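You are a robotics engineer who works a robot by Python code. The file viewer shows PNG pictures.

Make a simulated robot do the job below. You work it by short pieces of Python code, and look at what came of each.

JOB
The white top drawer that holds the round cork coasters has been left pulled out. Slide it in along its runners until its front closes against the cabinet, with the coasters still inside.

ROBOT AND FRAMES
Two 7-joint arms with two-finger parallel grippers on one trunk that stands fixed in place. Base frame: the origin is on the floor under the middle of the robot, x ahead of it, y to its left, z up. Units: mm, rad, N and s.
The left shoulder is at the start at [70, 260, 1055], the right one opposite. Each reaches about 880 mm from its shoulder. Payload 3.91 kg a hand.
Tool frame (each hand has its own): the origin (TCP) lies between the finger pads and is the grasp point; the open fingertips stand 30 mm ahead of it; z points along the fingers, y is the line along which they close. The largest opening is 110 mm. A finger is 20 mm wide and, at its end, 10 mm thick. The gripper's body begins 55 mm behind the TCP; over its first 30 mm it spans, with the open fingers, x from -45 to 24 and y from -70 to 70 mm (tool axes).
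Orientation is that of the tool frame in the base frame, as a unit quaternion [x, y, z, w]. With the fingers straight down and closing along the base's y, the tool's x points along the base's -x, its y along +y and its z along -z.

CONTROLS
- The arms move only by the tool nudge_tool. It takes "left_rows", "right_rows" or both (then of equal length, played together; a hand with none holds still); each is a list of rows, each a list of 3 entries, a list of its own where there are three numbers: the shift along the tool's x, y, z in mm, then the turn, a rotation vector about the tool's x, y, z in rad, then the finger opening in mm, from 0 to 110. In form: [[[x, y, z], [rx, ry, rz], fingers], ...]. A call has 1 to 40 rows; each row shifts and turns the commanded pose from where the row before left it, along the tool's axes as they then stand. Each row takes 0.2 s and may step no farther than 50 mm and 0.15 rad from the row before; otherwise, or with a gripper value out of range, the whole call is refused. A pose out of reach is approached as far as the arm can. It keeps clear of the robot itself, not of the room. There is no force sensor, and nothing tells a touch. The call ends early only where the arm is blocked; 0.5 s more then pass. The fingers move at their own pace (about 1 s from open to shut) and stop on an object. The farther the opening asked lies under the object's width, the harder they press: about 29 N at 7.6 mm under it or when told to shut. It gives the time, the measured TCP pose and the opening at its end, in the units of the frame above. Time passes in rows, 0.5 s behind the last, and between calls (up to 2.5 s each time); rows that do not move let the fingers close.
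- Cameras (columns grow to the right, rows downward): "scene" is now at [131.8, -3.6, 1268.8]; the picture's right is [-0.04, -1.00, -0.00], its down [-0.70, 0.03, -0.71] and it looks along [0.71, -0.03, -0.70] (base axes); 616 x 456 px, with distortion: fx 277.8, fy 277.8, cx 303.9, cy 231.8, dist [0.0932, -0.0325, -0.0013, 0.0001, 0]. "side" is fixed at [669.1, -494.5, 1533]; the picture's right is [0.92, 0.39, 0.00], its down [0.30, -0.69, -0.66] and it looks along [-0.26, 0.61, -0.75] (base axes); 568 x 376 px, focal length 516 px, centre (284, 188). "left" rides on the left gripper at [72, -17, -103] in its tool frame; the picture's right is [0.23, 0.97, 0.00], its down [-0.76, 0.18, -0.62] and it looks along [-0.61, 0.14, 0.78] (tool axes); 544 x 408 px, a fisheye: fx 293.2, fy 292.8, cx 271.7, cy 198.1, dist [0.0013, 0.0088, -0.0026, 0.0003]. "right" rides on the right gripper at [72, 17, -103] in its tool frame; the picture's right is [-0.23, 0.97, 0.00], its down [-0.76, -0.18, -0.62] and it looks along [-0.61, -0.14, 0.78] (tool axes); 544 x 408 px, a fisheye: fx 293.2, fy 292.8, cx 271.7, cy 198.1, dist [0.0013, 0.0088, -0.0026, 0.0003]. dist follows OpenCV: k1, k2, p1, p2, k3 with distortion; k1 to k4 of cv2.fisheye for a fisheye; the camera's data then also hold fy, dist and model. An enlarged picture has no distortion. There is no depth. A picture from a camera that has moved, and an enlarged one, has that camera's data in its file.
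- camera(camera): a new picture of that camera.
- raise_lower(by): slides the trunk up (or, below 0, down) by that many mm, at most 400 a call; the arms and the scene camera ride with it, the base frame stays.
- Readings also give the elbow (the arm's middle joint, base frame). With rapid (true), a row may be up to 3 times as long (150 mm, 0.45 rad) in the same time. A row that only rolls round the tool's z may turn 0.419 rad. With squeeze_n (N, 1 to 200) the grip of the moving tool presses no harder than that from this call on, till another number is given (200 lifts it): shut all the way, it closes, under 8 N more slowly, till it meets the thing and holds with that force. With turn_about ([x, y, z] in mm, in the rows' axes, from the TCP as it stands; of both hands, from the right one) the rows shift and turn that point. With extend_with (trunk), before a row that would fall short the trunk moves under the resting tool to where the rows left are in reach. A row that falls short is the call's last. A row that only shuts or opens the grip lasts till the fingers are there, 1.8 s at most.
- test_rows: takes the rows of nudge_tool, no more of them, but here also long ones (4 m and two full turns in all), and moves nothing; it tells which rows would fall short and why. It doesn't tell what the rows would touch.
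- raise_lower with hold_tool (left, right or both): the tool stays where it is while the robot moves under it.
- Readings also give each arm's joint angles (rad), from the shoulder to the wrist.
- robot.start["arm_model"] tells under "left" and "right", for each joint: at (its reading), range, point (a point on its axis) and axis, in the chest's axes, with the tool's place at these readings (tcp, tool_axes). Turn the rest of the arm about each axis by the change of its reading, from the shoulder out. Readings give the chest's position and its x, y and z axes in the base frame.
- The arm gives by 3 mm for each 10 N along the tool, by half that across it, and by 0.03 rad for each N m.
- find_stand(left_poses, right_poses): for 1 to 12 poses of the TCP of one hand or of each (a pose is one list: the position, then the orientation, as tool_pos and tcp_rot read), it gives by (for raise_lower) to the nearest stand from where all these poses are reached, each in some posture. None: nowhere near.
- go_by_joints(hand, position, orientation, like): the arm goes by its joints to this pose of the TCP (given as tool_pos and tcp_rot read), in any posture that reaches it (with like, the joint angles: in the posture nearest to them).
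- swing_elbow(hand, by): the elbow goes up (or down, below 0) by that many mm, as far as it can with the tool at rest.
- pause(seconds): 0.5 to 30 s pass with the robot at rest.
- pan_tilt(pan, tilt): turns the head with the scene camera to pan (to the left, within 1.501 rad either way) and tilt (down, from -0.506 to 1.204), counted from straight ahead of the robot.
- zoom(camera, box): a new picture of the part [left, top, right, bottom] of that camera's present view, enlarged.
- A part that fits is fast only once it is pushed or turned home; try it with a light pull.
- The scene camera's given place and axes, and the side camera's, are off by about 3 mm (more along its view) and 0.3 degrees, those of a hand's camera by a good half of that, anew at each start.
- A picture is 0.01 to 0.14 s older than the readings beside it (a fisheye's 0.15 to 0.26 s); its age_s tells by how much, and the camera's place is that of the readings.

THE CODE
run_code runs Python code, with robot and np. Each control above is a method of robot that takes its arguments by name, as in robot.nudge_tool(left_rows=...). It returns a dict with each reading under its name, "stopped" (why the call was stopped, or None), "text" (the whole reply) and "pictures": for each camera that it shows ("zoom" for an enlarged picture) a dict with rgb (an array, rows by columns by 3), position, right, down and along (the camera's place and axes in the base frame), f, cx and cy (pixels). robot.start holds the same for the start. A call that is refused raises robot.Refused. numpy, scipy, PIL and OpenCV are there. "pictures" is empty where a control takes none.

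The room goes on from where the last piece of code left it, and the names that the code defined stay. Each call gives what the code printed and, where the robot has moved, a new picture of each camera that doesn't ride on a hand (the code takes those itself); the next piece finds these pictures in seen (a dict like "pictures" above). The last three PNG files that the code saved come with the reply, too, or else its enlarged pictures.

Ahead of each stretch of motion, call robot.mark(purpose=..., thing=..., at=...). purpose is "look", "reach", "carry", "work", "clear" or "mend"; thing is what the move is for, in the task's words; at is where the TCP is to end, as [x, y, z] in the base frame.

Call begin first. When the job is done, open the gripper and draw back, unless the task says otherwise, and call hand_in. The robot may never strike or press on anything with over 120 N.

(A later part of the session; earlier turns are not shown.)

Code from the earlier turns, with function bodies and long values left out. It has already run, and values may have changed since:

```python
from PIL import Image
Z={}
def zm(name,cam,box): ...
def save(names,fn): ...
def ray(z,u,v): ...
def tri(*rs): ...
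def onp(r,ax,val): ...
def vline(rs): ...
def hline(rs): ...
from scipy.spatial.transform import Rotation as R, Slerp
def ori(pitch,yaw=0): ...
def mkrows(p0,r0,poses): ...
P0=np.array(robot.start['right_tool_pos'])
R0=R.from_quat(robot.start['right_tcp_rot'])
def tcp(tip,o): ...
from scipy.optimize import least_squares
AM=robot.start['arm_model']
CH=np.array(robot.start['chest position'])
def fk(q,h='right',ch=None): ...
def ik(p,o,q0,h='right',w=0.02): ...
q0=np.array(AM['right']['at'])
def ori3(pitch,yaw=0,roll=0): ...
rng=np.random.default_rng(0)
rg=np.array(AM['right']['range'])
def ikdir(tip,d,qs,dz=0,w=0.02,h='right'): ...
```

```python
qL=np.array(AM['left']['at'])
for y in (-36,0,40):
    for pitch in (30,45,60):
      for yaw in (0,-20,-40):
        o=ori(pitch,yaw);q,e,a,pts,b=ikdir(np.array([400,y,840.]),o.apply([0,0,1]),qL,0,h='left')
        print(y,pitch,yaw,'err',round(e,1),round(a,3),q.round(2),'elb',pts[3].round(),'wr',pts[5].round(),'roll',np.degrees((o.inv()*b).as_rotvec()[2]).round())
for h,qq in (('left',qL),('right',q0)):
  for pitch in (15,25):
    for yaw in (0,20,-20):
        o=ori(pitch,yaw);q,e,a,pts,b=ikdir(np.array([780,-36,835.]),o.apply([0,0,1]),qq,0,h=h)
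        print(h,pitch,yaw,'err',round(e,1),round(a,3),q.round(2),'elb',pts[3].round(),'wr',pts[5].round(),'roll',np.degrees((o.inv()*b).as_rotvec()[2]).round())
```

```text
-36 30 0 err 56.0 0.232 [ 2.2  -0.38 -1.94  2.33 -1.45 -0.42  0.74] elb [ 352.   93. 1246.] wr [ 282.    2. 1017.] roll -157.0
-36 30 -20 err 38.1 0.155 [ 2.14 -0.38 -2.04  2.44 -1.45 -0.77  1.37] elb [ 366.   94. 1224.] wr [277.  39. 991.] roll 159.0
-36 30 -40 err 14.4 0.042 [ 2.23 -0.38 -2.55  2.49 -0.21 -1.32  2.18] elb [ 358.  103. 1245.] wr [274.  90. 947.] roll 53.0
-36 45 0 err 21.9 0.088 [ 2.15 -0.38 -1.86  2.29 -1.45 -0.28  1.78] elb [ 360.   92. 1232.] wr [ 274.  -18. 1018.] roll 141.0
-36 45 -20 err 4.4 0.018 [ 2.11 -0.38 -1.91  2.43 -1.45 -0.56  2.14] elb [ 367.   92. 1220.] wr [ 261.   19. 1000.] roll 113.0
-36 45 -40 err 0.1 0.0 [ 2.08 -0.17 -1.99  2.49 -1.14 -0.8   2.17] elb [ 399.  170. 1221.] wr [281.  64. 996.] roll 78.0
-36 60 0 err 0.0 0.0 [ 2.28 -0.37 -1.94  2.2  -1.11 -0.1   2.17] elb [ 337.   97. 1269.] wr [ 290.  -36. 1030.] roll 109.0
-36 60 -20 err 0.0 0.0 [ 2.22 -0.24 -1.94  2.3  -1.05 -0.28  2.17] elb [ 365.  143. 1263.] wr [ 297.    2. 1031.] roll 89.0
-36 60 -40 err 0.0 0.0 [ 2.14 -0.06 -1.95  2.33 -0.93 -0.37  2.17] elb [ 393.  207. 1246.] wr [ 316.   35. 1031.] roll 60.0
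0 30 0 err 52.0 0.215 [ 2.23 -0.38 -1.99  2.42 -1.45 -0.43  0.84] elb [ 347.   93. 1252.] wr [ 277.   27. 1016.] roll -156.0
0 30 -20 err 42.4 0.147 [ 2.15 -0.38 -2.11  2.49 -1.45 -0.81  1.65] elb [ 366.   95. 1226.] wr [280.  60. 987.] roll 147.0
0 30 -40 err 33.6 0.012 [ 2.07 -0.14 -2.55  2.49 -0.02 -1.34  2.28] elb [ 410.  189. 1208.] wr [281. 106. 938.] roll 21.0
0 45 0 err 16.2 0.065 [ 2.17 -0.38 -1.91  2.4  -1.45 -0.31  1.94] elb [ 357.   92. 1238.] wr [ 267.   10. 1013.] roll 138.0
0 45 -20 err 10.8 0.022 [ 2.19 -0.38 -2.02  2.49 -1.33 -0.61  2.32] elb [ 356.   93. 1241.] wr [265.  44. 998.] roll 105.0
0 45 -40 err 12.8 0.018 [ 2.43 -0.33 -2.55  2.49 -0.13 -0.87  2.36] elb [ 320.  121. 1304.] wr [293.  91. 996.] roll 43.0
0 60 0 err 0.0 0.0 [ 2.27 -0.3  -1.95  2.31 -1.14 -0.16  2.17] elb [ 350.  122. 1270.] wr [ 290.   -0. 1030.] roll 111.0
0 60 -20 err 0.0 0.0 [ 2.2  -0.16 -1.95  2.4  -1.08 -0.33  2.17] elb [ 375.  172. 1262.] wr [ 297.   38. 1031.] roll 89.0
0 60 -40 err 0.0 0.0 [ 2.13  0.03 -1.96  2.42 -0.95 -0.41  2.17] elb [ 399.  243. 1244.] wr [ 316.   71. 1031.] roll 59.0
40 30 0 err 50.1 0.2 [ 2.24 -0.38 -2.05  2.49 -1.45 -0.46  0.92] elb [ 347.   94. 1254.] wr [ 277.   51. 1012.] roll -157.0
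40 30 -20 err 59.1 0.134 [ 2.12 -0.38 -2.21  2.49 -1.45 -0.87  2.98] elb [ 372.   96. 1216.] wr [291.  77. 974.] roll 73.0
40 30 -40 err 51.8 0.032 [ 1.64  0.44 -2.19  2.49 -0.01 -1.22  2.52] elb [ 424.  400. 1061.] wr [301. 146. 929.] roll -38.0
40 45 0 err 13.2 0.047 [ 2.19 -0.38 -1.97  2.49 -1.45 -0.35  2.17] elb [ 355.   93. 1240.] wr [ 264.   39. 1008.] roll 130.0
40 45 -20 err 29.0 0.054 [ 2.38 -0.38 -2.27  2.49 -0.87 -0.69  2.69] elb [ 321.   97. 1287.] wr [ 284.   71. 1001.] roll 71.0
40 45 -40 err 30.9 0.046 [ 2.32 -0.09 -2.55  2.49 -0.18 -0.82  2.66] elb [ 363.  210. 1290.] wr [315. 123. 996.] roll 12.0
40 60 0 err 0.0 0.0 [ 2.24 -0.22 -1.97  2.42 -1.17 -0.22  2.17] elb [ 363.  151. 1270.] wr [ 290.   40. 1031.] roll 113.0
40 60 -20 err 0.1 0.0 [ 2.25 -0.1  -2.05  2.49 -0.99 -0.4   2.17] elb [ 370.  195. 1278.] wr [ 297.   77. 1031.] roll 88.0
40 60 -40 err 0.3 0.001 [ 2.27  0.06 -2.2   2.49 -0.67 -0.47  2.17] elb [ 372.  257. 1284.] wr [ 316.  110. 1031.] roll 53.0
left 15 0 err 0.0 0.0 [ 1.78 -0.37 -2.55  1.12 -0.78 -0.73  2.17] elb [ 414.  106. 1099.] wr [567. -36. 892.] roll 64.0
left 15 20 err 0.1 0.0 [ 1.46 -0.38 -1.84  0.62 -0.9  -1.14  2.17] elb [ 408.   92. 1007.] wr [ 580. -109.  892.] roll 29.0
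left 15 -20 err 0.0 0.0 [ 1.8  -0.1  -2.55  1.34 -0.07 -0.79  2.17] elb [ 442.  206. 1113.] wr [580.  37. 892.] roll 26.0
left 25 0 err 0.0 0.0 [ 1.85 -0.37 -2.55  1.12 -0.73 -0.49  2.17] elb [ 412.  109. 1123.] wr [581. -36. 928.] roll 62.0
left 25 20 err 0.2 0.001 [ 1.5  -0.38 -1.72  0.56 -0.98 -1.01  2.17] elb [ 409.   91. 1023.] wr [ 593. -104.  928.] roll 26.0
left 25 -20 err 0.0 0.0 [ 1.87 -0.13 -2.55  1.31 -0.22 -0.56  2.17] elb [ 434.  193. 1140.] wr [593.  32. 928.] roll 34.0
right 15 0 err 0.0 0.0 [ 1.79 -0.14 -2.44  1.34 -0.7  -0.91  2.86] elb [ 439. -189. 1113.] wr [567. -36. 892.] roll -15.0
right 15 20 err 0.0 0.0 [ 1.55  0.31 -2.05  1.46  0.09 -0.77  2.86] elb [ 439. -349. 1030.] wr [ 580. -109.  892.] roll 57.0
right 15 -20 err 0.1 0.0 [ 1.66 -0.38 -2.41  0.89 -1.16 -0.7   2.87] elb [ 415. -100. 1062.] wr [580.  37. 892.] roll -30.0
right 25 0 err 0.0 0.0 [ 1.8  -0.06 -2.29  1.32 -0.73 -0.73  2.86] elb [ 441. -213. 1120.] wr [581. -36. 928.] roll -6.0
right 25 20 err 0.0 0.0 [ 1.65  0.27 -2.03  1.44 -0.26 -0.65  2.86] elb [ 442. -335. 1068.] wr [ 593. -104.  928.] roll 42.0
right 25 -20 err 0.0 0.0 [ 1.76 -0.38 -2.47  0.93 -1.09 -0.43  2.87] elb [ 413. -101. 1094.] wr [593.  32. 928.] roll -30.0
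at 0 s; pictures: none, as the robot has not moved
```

```python
def lead(o):  # how far the foremost corner of the shut fingertips stands ahead of the TCP along base x
    return max(o.apply([sx*10,sy*10,30])[0] for sx in(-1,1) for sy in(-1,1))
def pose_at(xf,o,y=-32,z=835):
    p=np.array([0,y,z])-30*o.apply([0,0,1]); p[0]=xf-lead(o); return p
def sm(t): return t*t*(3-2*t)
OA=ori3(62,20,-58); OB=ori3(15,8,-5)
def o_of(xf):
    s=np.clip((xf-425)/(720-425),0,1); s=0.5*s+0.5*sm(s)
    return Slerp([0,1],R.concatenate([OA,OB]))(s)
PA=pose_at(406,OA)
def approach(n=16):
    tip0=P0+30*R0.apply([0,0,1]); tipA=PA+30*OA.apply([0,0,1])
    C=[tip0,np.array([425,-170,974.]),np.array([378,-35,935.]),tipA]
    out=[]
    for i in range(1,n+1):
        s=sm(i/n); o=Slerp([0,1],R.concatenate([R0,OA]))(s)
        tip=(1-s)**3*C[0]+3*(1-s)**2*s*C[1]+3*(1-s)*s*s*C[2]+s**3*C[3]
        out.append((tcp(tip,o),o,max(0,110*(1-i/8))))
    return out
def push(x0,x1,n):
    return [(pose_at(x,o_of(x)),o_of(x),0) for x in x0+(x1-x0)*sm(np.arange(1,n+1)/n)]
ap=approach(); pu=push(406,785,22)
rows=mkrows(P0,R0,ap+pu)
print(max(np.linalg.norm(r[0]) for r in rows),max(np.linalg.norm(r[1]) for r in rows))
print(robot.test_rows(right_rows=rows)['text'])
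q=q0.copy()
for p,o,g in ap+pu:
    q,e,a,pts=ik(p,o,q)
    print((p+30*o.apply([0,0,1])).round(),round(e,1),round(a,3),q.round(2),pts[3].round(),'cam',(p+o.apply([72,17,-103])).round())
```

```text
30.48592403278265 0.144504050478447
every row is in reach
[ 455. -264.  974.] 0.0 0.0 [ 2.31  0.65 -1.89  2.01 -1.46  0.58  2.86] [ 313. -464. 1263.] cam [ 382. -247. 1106.]
[ 452. -254.  974.] 0.0 0.0 [ 2.32  0.63 -1.88  2.04 -1.44  0.57  2.87] [ 314. -459. 1265.] cam [ 376. -240. 1105.]
[ 447. -239.  973.] 0.0 0.0 [ 2.32  0.61 -1.85  2.09 -1.42  0.55  2.89] [ 317. -451. 1269.] cam [ 367. -229. 1102.]
[ 440. -219.  971.] 0.0 0.0 [ 2.31  0.57 -1.82  2.14 -1.39  0.53  2.9 ] [ 322. -439. 1274.] cam [ 356. -215. 1098.]
[ 433. -195.  967.] 0.0 0.0 [ 2.31  0.52 -1.79  2.2  -1.36  0.49  2.93] [ 329. -422. 1279.] cam [ 344. -198. 1091.]
[ 424. -169.  962.] 0.0 0.0 [ 2.3   0.46 -1.76  2.25 -1.32  0.44  2.94] [ 337. -401. 1285.] cam [ 331. -180. 1081.]
[ 416. -141.  953.] 0.0 0.0 [ 2.29  0.39 -1.73  2.3  -1.29  0.38  2.96] [ 346. -374. 1289.] cam [ 319. -162. 1069.]
[ 408. -114.  942.] 0.0 0.0 [ 2.28  0.31 -1.7   2.34 -1.27  0.31  2.96] [ 355. -345. 1290.] cam [ 309. -146. 1053.]
[401. -90. 928.] 0.0 0.0 [ 2.26  0.23 -1.69  2.38 -1.26  0.22  2.95] [ 364. -314. 1288.] cam [ 301. -132. 1036.]
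[396. -69. 912.] 0.0 0.0 [ 2.23  0.15 -1.7   2.41 -1.26  0.12  2.92] [ 373. -286. 1282.] cam [ 297. -121. 1016.]
[393. -53. 895.] 0.0 0.0 [ 2.19  0.08 -1.71  2.43 -1.26  0.02  2.89] [ 381. -261. 1272.] cam [ 296. -115.  995.]
[392. -42. 877.] 0.0 0.0 [ 2.16  0.03 -1.73  2.45 -1.27 -0.08  2.85] [ 390. -242. 1258.] cam [ 298. -113.  975.]
[392. -36. 861.] 0.0 0.0 [ 2.11 -0.   -1.76  2.46 -1.29 -0.17  2.8 ] [ 397. -229. 1244.] cam [ 302. -113.  957.]
[394. -33. 848.] 0.0 0.0 [ 2.08 -0.02 -1.79  2.47 -1.3  -0.25  2.76] [ 404. -221. 1230.] cam [ 306. -115.  942.]
[395. -32. 838.] 0.0 0.0 [ 2.05 -0.03 -1.81  2.48 -1.31 -0.3   2.73] [ 409. -218. 1221.] cam [ 310. -117.  931.]
[396. -32. 835.] 0.0 0.0 [ 2.04 -0.03 -1.82  2.48 -1.31 -0.32  2.72] [ 411. -217. 1217.] cam [ 311. -118.  928.]
[398. -32. 835.] 0.0 0.0 [ 2.04 -0.03 -1.82  2.47 -1.31 -0.32  2.7 ] [ 411. -219. 1216.] cam [ 313. -118.  928.]
[404. -32. 835.] 0.0 0.0 [ 2.03 -0.01 -1.82  2.45 -1.31 -0.32  2.66] [ 413. -226. 1213.] cam [ 320. -118.  928.]
[415. -32. 835.] 0.0 0.0 [ 2.01  0.02 -1.82  2.42 -1.3  -0.32  2.61] [ 416. -236. 1209.] cam [ 330. -118.  928.]
[429. -32. 835.] 0.0 0.0 [ 2.    0.04 -1.83  2.39 -1.3  -0.35  2.58] [ 419. -246. 1204.] cam [ 341. -119.  924.]
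[445. -32. 835.] 0.0 0.0 [ 1.98  0.07 -1.85  2.36 -1.29 -0.4   2.56] [ 422. -258. 1196.] cam [ 353. -119.  919.]
[465. -32. 835.] 0.0 0.0 [ 1.96  0.1  -1.86  2.33 -1.28 -0.46  2.55] [ 426. -269. 1188.] cam [ 366. -119.  912.]
[486. -32. 835.] 0.0 0.0 [ 1.93  0.13 -1.87  2.3  -1.27 -0.55  2.56] [ 429. -281. 1177.] cam [ 380. -118.  902.]
[510. -32. 835.] 0.0 0.0 [ 1.89  0.16 -1.89  2.26 -1.25 -0.65  2.58] [ 432. -291. 1164.] cam [ 394. -115.  889.]
[535. -32. 835.] 0.0 0.0 [ 1.86  0.18 -1.91  2.22 -1.23 -0.76  2.61] [ 436. -300. 1149.] cam [ 410. -110.  875.]
[561. -32. 835.] 0.0 0.0 [ 1.81  0.2  -1.92  2.16 -1.19 -0.88  2.63] [ 439. -307. 1133.] cam [ 428. -103.  860.]
[587. -32. 835.] 0.0 0.0 [ 1.76  0.21 -1.93  2.1  -1.14 -0.99  2.64] [ 442. -312. 1115.] cam [448. -93. 846.]
[614. -32. 835.] 0.0 0.0 [ 1.72  0.23 -1.95  2.02 -1.03 -1.09  2.62] [ 443. -317. 1098.] cam [470. -82. 832.]
[640. -32. 835.] 0.0 0.0 [ 1.71  0.22 -2.    1.95 -0.87 -1.16  2.57] [ 444. -316. 1091.] cam [494. -70. 820.]
[666. -32. 835.] 0.0 0.0 [ 1.71  0.2  -2.07  1.86 -0.7  -1.19  2.56] [ 445. -308. 1092.] cam [518. -59. 811.]
[690. -32. 835.] 0.0 0.0 [ 1.72  0.17 -2.14  1.78 -0.58 -1.2   2.56] [ 446. -296. 1093.] cam [542. -50. 804.]
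[712. -32. 835.] 0.0 0.0 [ 1.72  0.14 -2.19  1.7  -0.49 -1.18  2.56] [ 447. -286. 1092.] cam [564. -43. 799.]
[731. -32. 835.] 0.0 0.0 [ 1.73  0.11 -2.23  1.62 -0.43 -1.13  2.54] [ 448. -279. 1095.] cam [584. -42. 799.]
[748. -32. 835.] 0.0 0.0 [ 1.74  0.1  -2.26  1.56 -0.38 -1.07  2.53] [ 448. -273. 1096.] cam [600. -42. 799.]
[762. -32. 835.] 0.0 0.0 [ 1.74  0.08 -2.28  1.5  -0.35 -1.03  2.51] [ 448. -268. 1095.] cam [614. -42. 799.]
[772. -32. 835.] 0.0 0.0 [ 1.73  0.07 -2.3   1.46 -0.32 -0.99  2.5 ] [ 448. -264. 1094.] cam [625. -42. 799.]
[779. -32. 835.] 0.0 0.0 [ 1.73  0.07 -2.3   1.43 -0.31 -0.97  2.49] [ 448. -262. 1093.] cam [631. -42. 799.]
[781. -32. 835.] 0.0 0.0 [ 1.73  0.06 -2.31  1.42 -0.31 -0.96  2.49] [ 448. -261. 1093.] cam [633. -42. 799.]
at 0 s; pictures: scene, side
```

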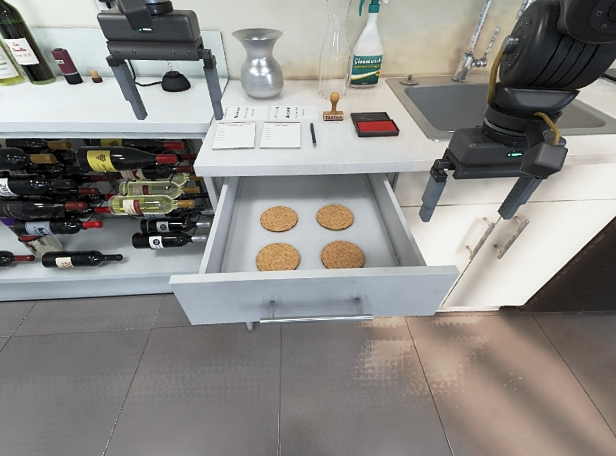

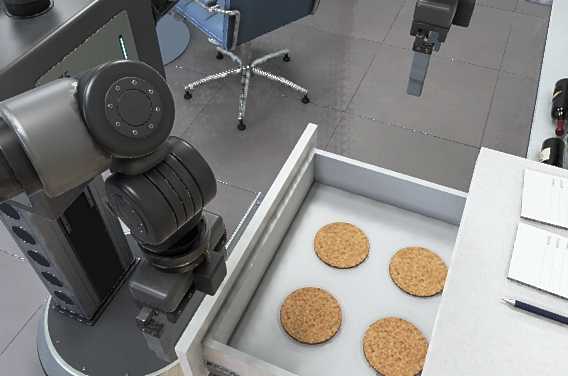

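```python
robot.mark(purpose='reach',thing='front of the white top drawer',at=PA.round(1).tolist())
r=robot.nudge_tool(right_rows=mkrows(P0,R0,ap))
print(r['text'],r['stopped'],PA,OA.as_quat())
Image.fromarray(robot.camera(camera='right')['pictures']['right']['rgb']).save('r.png')
```

```text
t: 3.7
left_tool_pos: [609.2, 174.4, 1101.1]
left_tcp_rot: [-0.001, 1.0, 0.001, 0.001]
left_finger_gap: 109.9
left_joint angles: [2.344, -0.075, -2.559, 0.881, -1.457, 1.21, 2.168]
left_elbow: [356.0, 216.8, 1297.4]
right_tool_pos: [382.6, -35.4, 860.6]
right_tcp_rot: [-0.61, 0.755, -0.076, 0.228]
right_finger_gap: 0.0
right_joint angles: [2.149, -0.07, -1.944, 2.463, -1.127, -0.342, 2.695]
right_elbow: [391.1, -205.4, 1249.1]
right joints allow a turn about the tool's z of: [0.349, -5.585]
trunk travel left (down, up): [-565.0, 375.0]
chest position: [0.8, -0.0, 1052.6]
chest axes: [[1.0, 0.0, -0.0002], [0.0, 1.0, 0.0002], [0.0002, -0.0002, 1.0]]
head pan, tilt: [-0.042, 0.777] None [382.42030973 -36.81706194 861.48842779] [-0.61062689  0.75406141 -0.07876207  0.22874165]
at 4 s; pictures: scene, side, r.png
```

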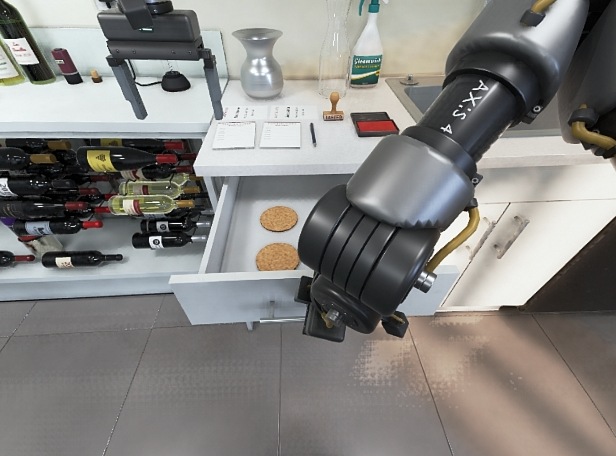

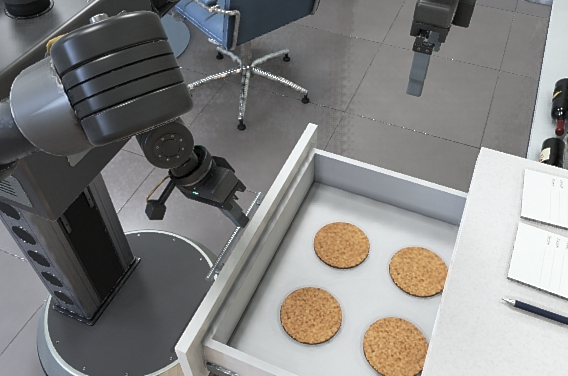

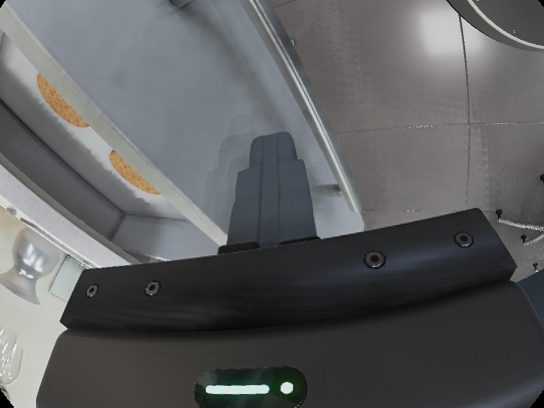

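```python
pu=push(406,752,22)
rows=mkrows(PA,OA,pu); print(max(np.linalg.norm(x[1]) for x in rows))
robot.mark(purpose='work',thing='white top drawer',at=pu[-1][0].round(1).tolist())
r=robot.nudge_tool(right_rows=rows)
PC,OC=pu[-1][0],pu[-1][1]
print(r['text'],r['stopped'],PC,OC.as_quat())
Image.fromarray(robot.camera(camera='right')['pictures']['right']['rgb']).save('r.png')
Image.fromarray(robot.camera(camera='left')['pictures']['left']['rgb']).save('l.png')
```

```text
0.13222824141606343
t: 8.6
left_tool_pos: [608.8, 175.1, 1101.2]
left_tcp_rot: [-0.002, 1.0, 0.001, 0.001]
left_finger_gap: 109.9
left_joint angles: [2.34, -0.063, -2.532, 0.89, -1.464, 1.185, 2.175]
left_elbow: [356.0, 218.6, 1301.8]
right_tool_pos: [718.5, -33.9, 841.3]
right_tcp_rot: [-0.089, 0.787, 0.016, 0.61]
right_finger_gap: 0.0
right_joint angles: [1.679, 0.138, -2.197, 1.555, -0.304, -1.096, 2.375]
right_elbow: [450.8, -288.8, 1079.2]
right joints allow a turn about the tool's z of: [3.142, -5.934]
trunk travel left (down, up): [-565.0, 375.0]
chest position: [0.3, -0.0, 1057.7]
chest axes: [[1.0, 0.0, 0.0001], [0.0, 1.0, -0.0002], [-0.0001, 0.0002, 1.0]]
head pan, tilt: [-0.042, 0.777] None [719.26246748 -36.03292678 842.76457135] [-0.08981015  0.78825355  0.01593552  0.60855282]
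at 9 s; pictures: scene, side, r.png, l.png
```

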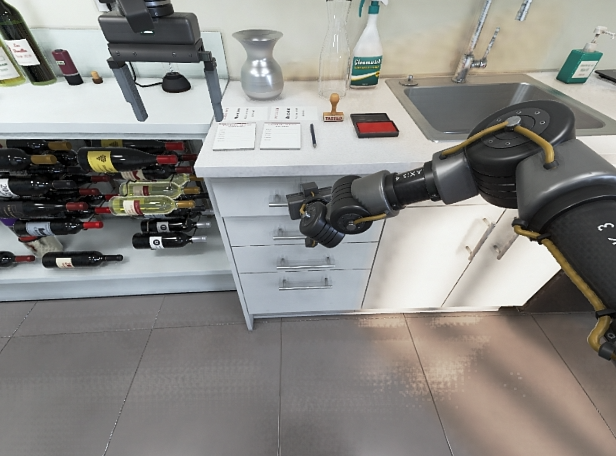

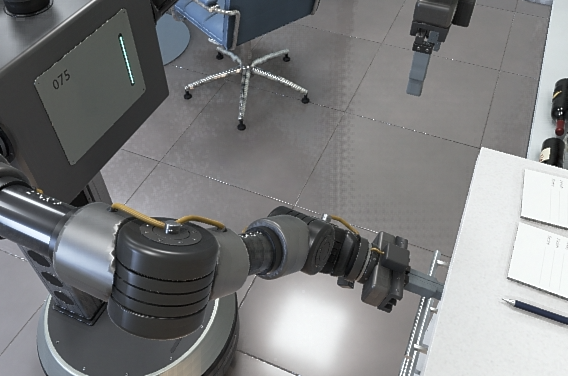

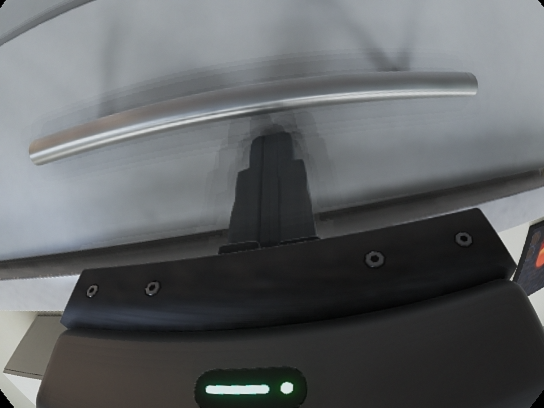

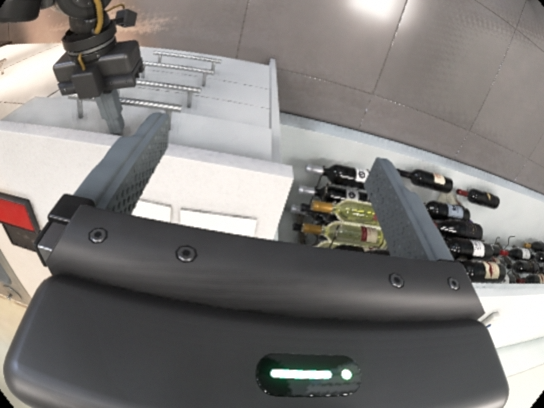

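```python
zm('s1','scene',[195,165,395,313]); zm('d1','side',[380,230,500,376]); zm('l1','left',[100,30,300,180]); zm('s2','scene',[200,170,300,244]); zm('l2','left',[220,90,300,170])
save(['s1','s2'],'a.png'); save(['d1'],'b.png');Image.fromarray(Z['l1']['rgb']).save('c.png')
for k in ['s1','s2','d1','l1','l2']: print(k,{a:b for a,b in Z[k].items() if a!='rgb'},Z[k]['rgb'].shape)
```

```text
s1 {'position': array([ 131.5,   -3.3, 1271.1]), 'right': array([-4.230e-02, -9.991e-01,  2.000e-04]), 'down': array([-0.7004,  0.0295, -0.7132]), 'along': array([ 0.7125, -0.0303, -0.701 ]), 'f': 860.8, 'cx': 334.7, 'cy': 205.5, 'age_s': 0.038} (456, 616, 3)
s2 {'position': array([ 131.5,   -3.3, 1271.1]), 'right': array([-4.230e-02, -9.991e-01,  2.000e-04]), 'down': array([-0.7004,  0.0295, -0.7132]), 'along': array([ 0.7125, -0.0303, -0.701 ]), 'f': 1719.7, 'cx': 637.8, 'cy': 380.2, 'age_s': 0.038} (456, 616, 3)
d1 {'position': array([ 669.1, -494.5, 1533. ]), 'right': array([0.9189, 0.3944, 0.    ]), 'down': array([ 0.2952, -0.6879, -0.6631]), 'along': array([-0.2615,  0.6093, -0.7485]), 'f': 1330.2, 'cx': -117.8, 'cy': -108.2, 'age_s': 0.027} (376, 568, 3)
l1 {'position': array([ 536.8,  157.1, 1205.1]), 'right': array([-2.275e-01,  9.738e-01, -1.000e-04]), 'down': array([0.763 , 0.1784, 0.6213]), 'along': array([ 0.605 ,  0.1414, -0.7836]), 'f': 625.7, 'cx': 475.6, 'cy': 524.3, 'age_s': 0.194} (544, 544, 3)
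l2 {'position': array([ 536.8,  157.1, 1205.1]), 'right': array([-2.275e-01,  9.738e-01, -1.000e-04]), 'down': array([0.763 , 0.1784, 0.6213]), 'along': array([ 0.605 ,  0.1414, -0.7836]), 'f': 1847.7, 'cx': 350.6, 'cy': 722.1, 'age_s': 0.194} (544, 544, 3)
at 9 s; pictures: a.png, b.png, c.png
```

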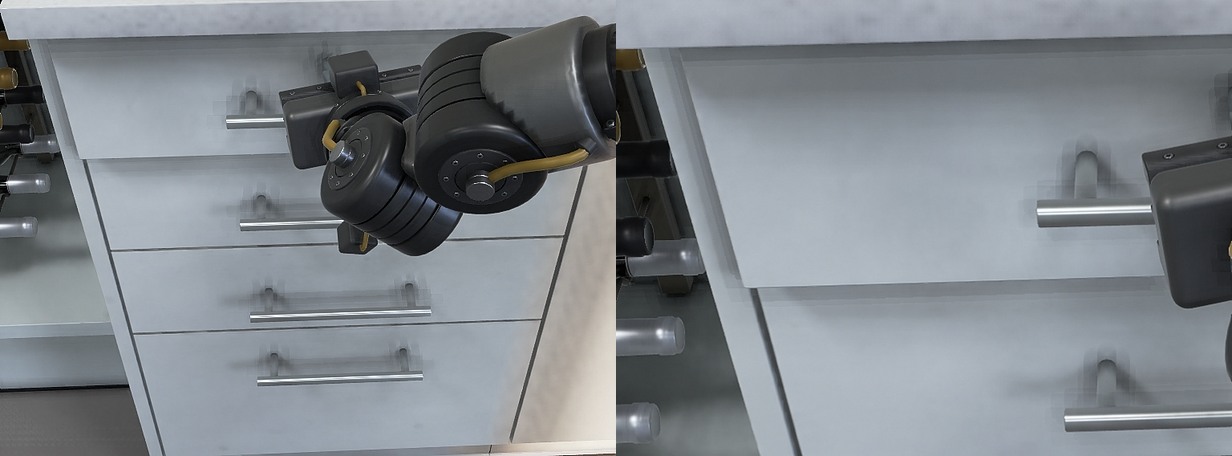

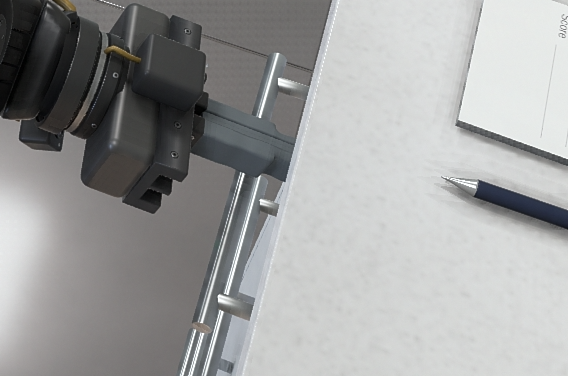

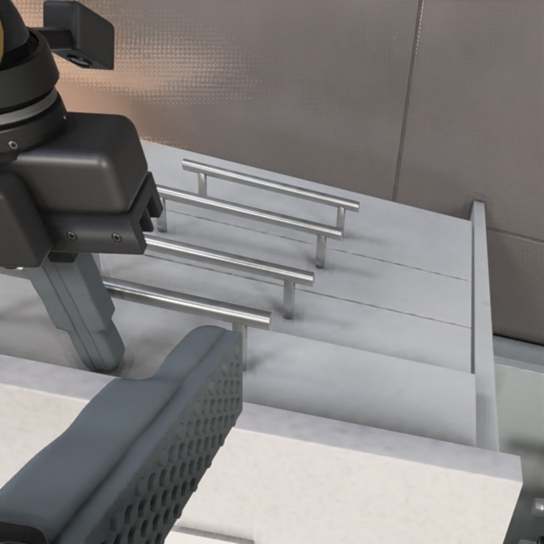

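```python
for a,b in (((227,122),(270,321)),((240,225),(313,279)),((250,317),(342,234)),((257,381),(359,207))):
    print(tri(ray(Z['s1'],*a),ray(Z['l1'],*b)))
print('top handle, scene+side',tri(ray(Z['s1'],227,122),ray(Z['d1'],278,55)))
print('R ends',tri(ray(Z['s1'],423,375),ray(Z['l1'],183,163)))
print('front BL',onp(ray(Z['s2'],745-616,287),1,211),'lower front edge',onp(ray(Z['s2'],759-616,289),1,211),onp(ray(Z['s2'],802-616,455),1,211))
```

```text
(array([710.5,  62.9, 806.6]), [1.6, 1.6])
(array([728.7,  63.1, 661.9]), [2.2, 2.2])
(array([728.3,  63.2, 516.2]), [2.2, 2.2])
(array([728.4,  62.9, 392.2]), [2.6, 2.6])
top handle, scene+side (array([710.5,  65.5, 806.9]), [1.7, 1.7])
R ends (array([ 728.5, -137.7,  392.1]), [2.0, 2.0])
front BL [751.5 211.  732.8] lower front edge [770.2 211.  715. ] [767.7 211.  599.1]
at 9 s; pictures: none, as the robot has not moved
```

```python
pu2=push(752,774,7); PD,OD=pu2[-1][0],pu2[-1][1]
robot.mark(purpose='work',thing='white top drawer',at=PD.round(1).tolist())
r=robot.nudge_tool(right_rows=mkrows(PC,OC,pu2))
print(r['text'],r['stopped'],PD)
zm('s1','scene',[195,165,395,313]); zm('l1','left',[100,30,300,180]); zm('s2','scene',[200,170,300,244])
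save(['s1','s2'],'a.png');Image.fromarray(Z['l1']['rgb']).save('c.png')
```

```text
t: 10.1
left_tool_pos: [607.4, 174.8, 1102.2]
left_tcp_rot: [-0.001, 1.0, 0.001, 0.001]
left_finger_gap: 109.9
left_joint angles: [2.34, -0.065, -2.532, 0.89, -1.464, 1.185, 2.175]
left_elbow: [356.0, 218.6, 1301.8]
right_tool_pos: [737.4, -34.1, 841.7]
right_tcp_rot: [-0.089, 0.788, 0.016, 0.609]
right_finger_gap: 0.0
right_joint angles: [1.672, 0.122, -2.206, 1.473, -0.271, -1.03, 2.349]
right_elbow: [447.8, -281.8, 1079.1]
right joints allow a turn about the tool's z of: [3.142, -5.934]
trunk travel left (down, up): [-565.0, 375.0]
chest position: [-0.2, -0.3, 1057.6]
chest axes: [[1.0, -0.0002, 0.0006], [0.0002, 1.0, 0.0002], [-0.0006, -0.0002, 1.0]]
head pan, tilt: [-0.042, 0.777] None [741.26246748 -36.03292678 842.76457135]
at 10 s; pictures: scene, side, a.png, c.png
```

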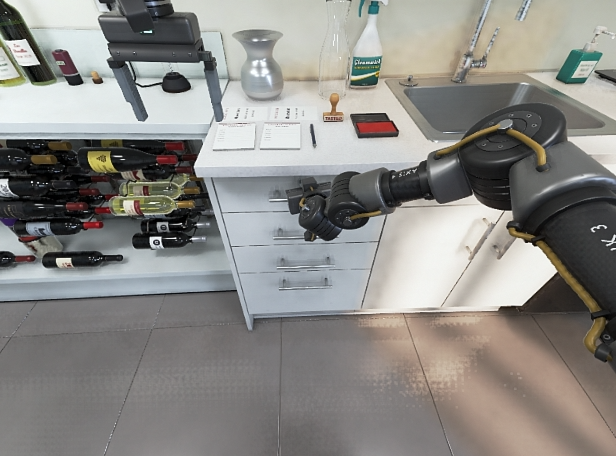

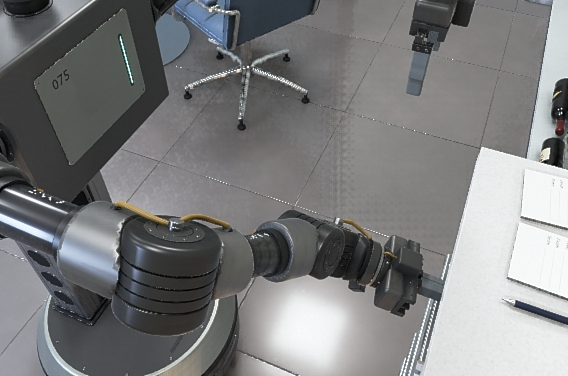

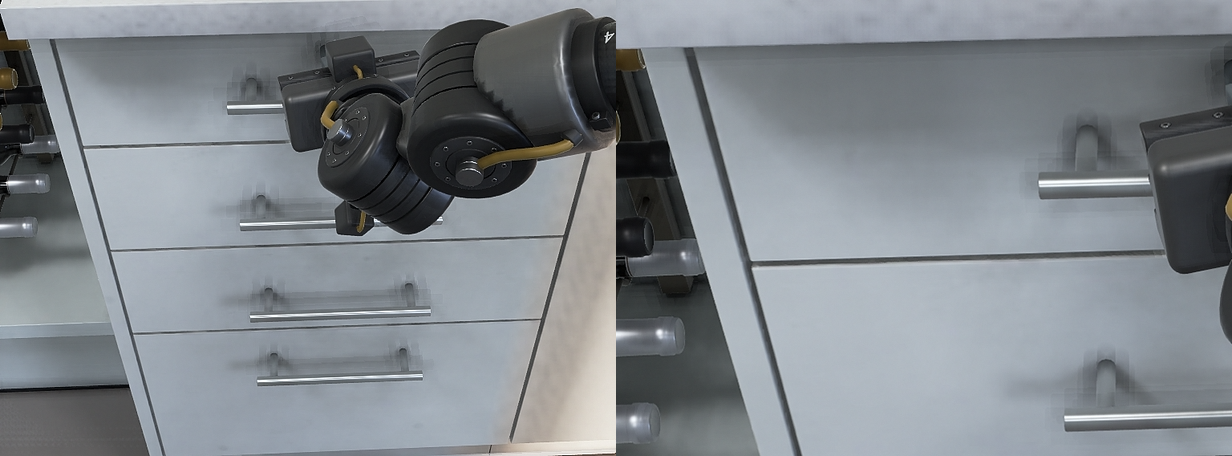

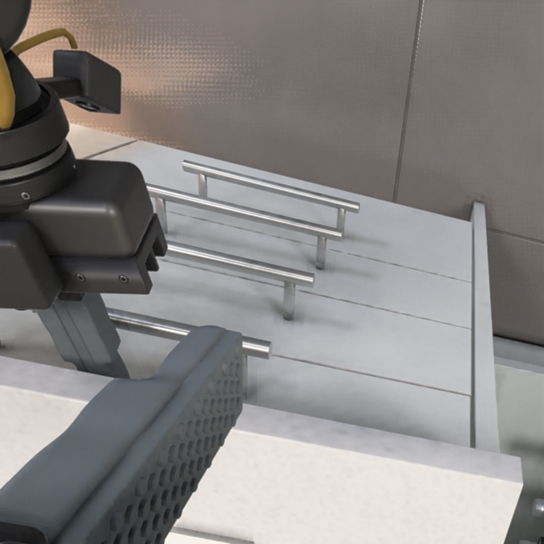

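```python
n=9; PE=PD+np.array([-140,0,30.])
back=[(PD+(PE-PD)*sm(i/n),OD,0 if i<3 else min(110,110*(i-2)/5)) for i in range(1,n+1)]
rows=mkrows(PD,OD,back)
t=robot.test_rows(right_rows=rows)['text'];print(t)
if 'every row' in t:
    robot.mark(purpose='clear',thing='white top drawer',at=PE.round(1).tolist())
    r=robot.nudge_tool(right_rows=rows);print(r['text'],r['stopped'])
    zm('s1','scene',[195,165,395,313]); zm('l1','left',[100,30,300,180]); zm('s2','scene',[200,170,300,244])
    save(['s1','s2'],'a.png');Image.fromarray(Z['l1']['rgb']).save('c.png')
    Image.fromarray(robot.camera(camera='right')['pictures']['right']['rgb']).save('r.png')
```

```text
every row is in reach
t: 12.3
left_tool_pos: [607.7, 173.8, 1100.6]
left_tcp_rot: [-0.001, 1.0, 0.001, 0.001]
left_finger_gap: 109.9
left_joint angles: [2.346, -0.075, -2.562, 0.881, -1.456, 1.213, 2.168]
left_elbow: [358.7, 214.5, 1298.7]
right_tool_pos: [601.2, -34.3, 869.8]
right_tcp_rot: [-0.091, 0.79, 0.017, 0.606]
right_finger_gap: 109.7
right_joint angles: [1.314, 0.318, -1.513, 1.991, -0.838, -1.52, 2.234]
right_elbow: [426.8, -349.6, 961.5]
right joints allow a turn about the tool's z of: [2.269, -5.585]
trunk travel left (down, up): [-565.0, 375.0]
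chest position: [0.1, -1.4, 1055.0]
chest axes: [[1.0, 0.0, -0.0002], [0.0, 1.0, 0.0], [0.0002, 0.0, 1.0]]
head pan, tilt: [-0.042, 0.777] None
at 12 s; pictures: scene, side, a.png, c.png, r.png
```

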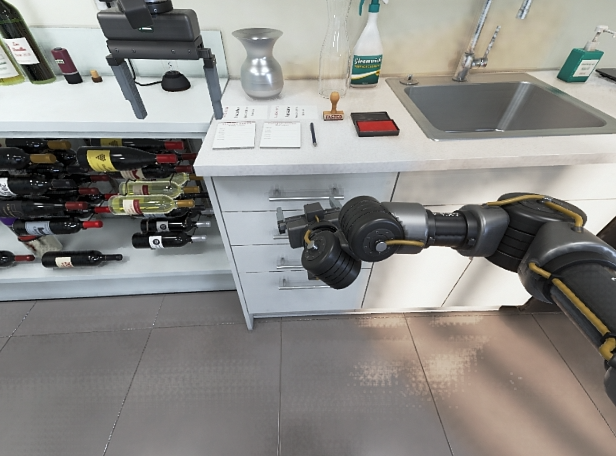

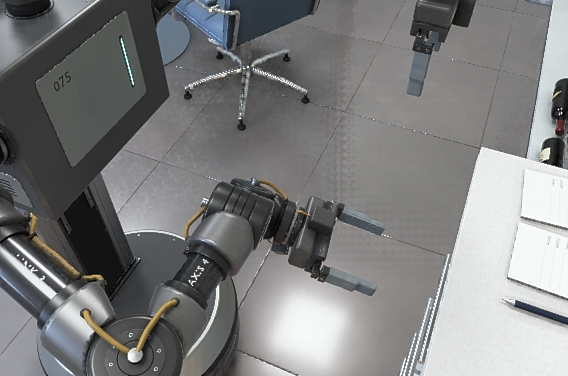

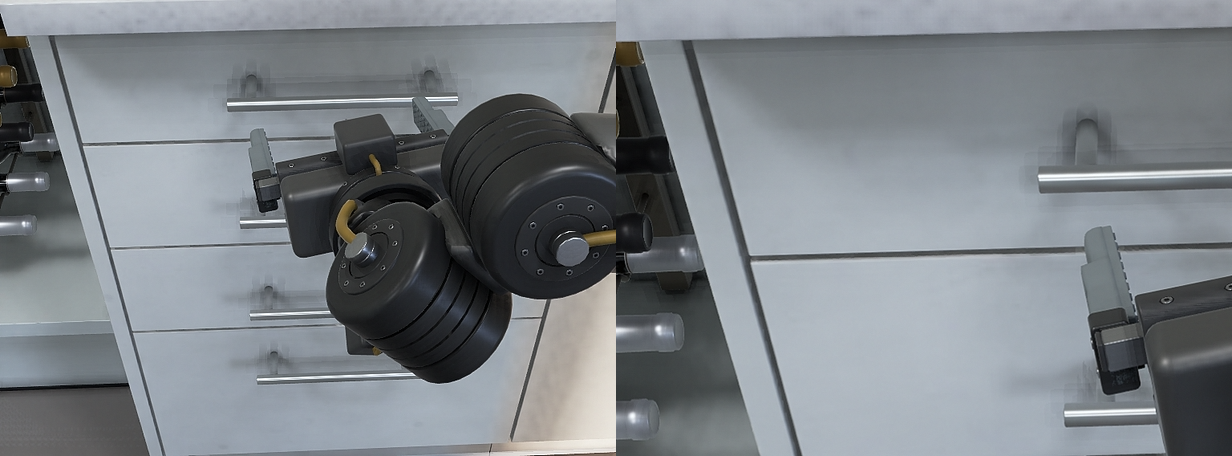

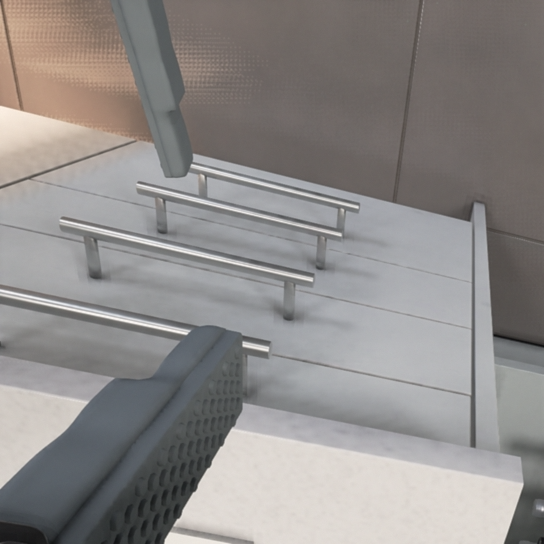

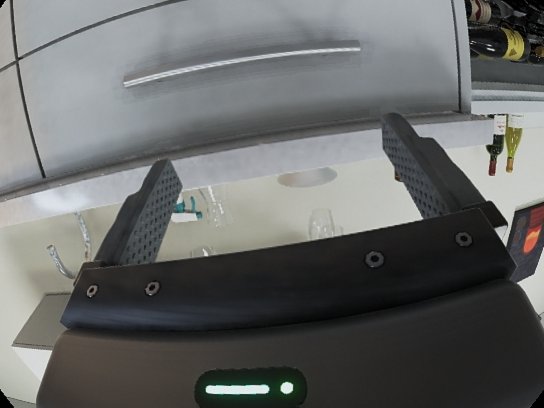

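```python
for a,b in (((227.5,105),(270,349)),((240,223),(313,279)),((257,380),(359,207))):
    print(tri(ray(Z['s1'],*a),ray(Z['l1'],*b)))
```

```text
(array([729.9,  63.7, 806.1]), [1.0, 1.0])
(array([729.2,  63.3, 660.6]), [1.8, 1.8])
(array([729.4,  63.1, 389.3]), [2.5, 2.5])
at 12 s; pictures: none, as the robot has not moved
```

Request:
hand_in()

```text
Handed in.
```

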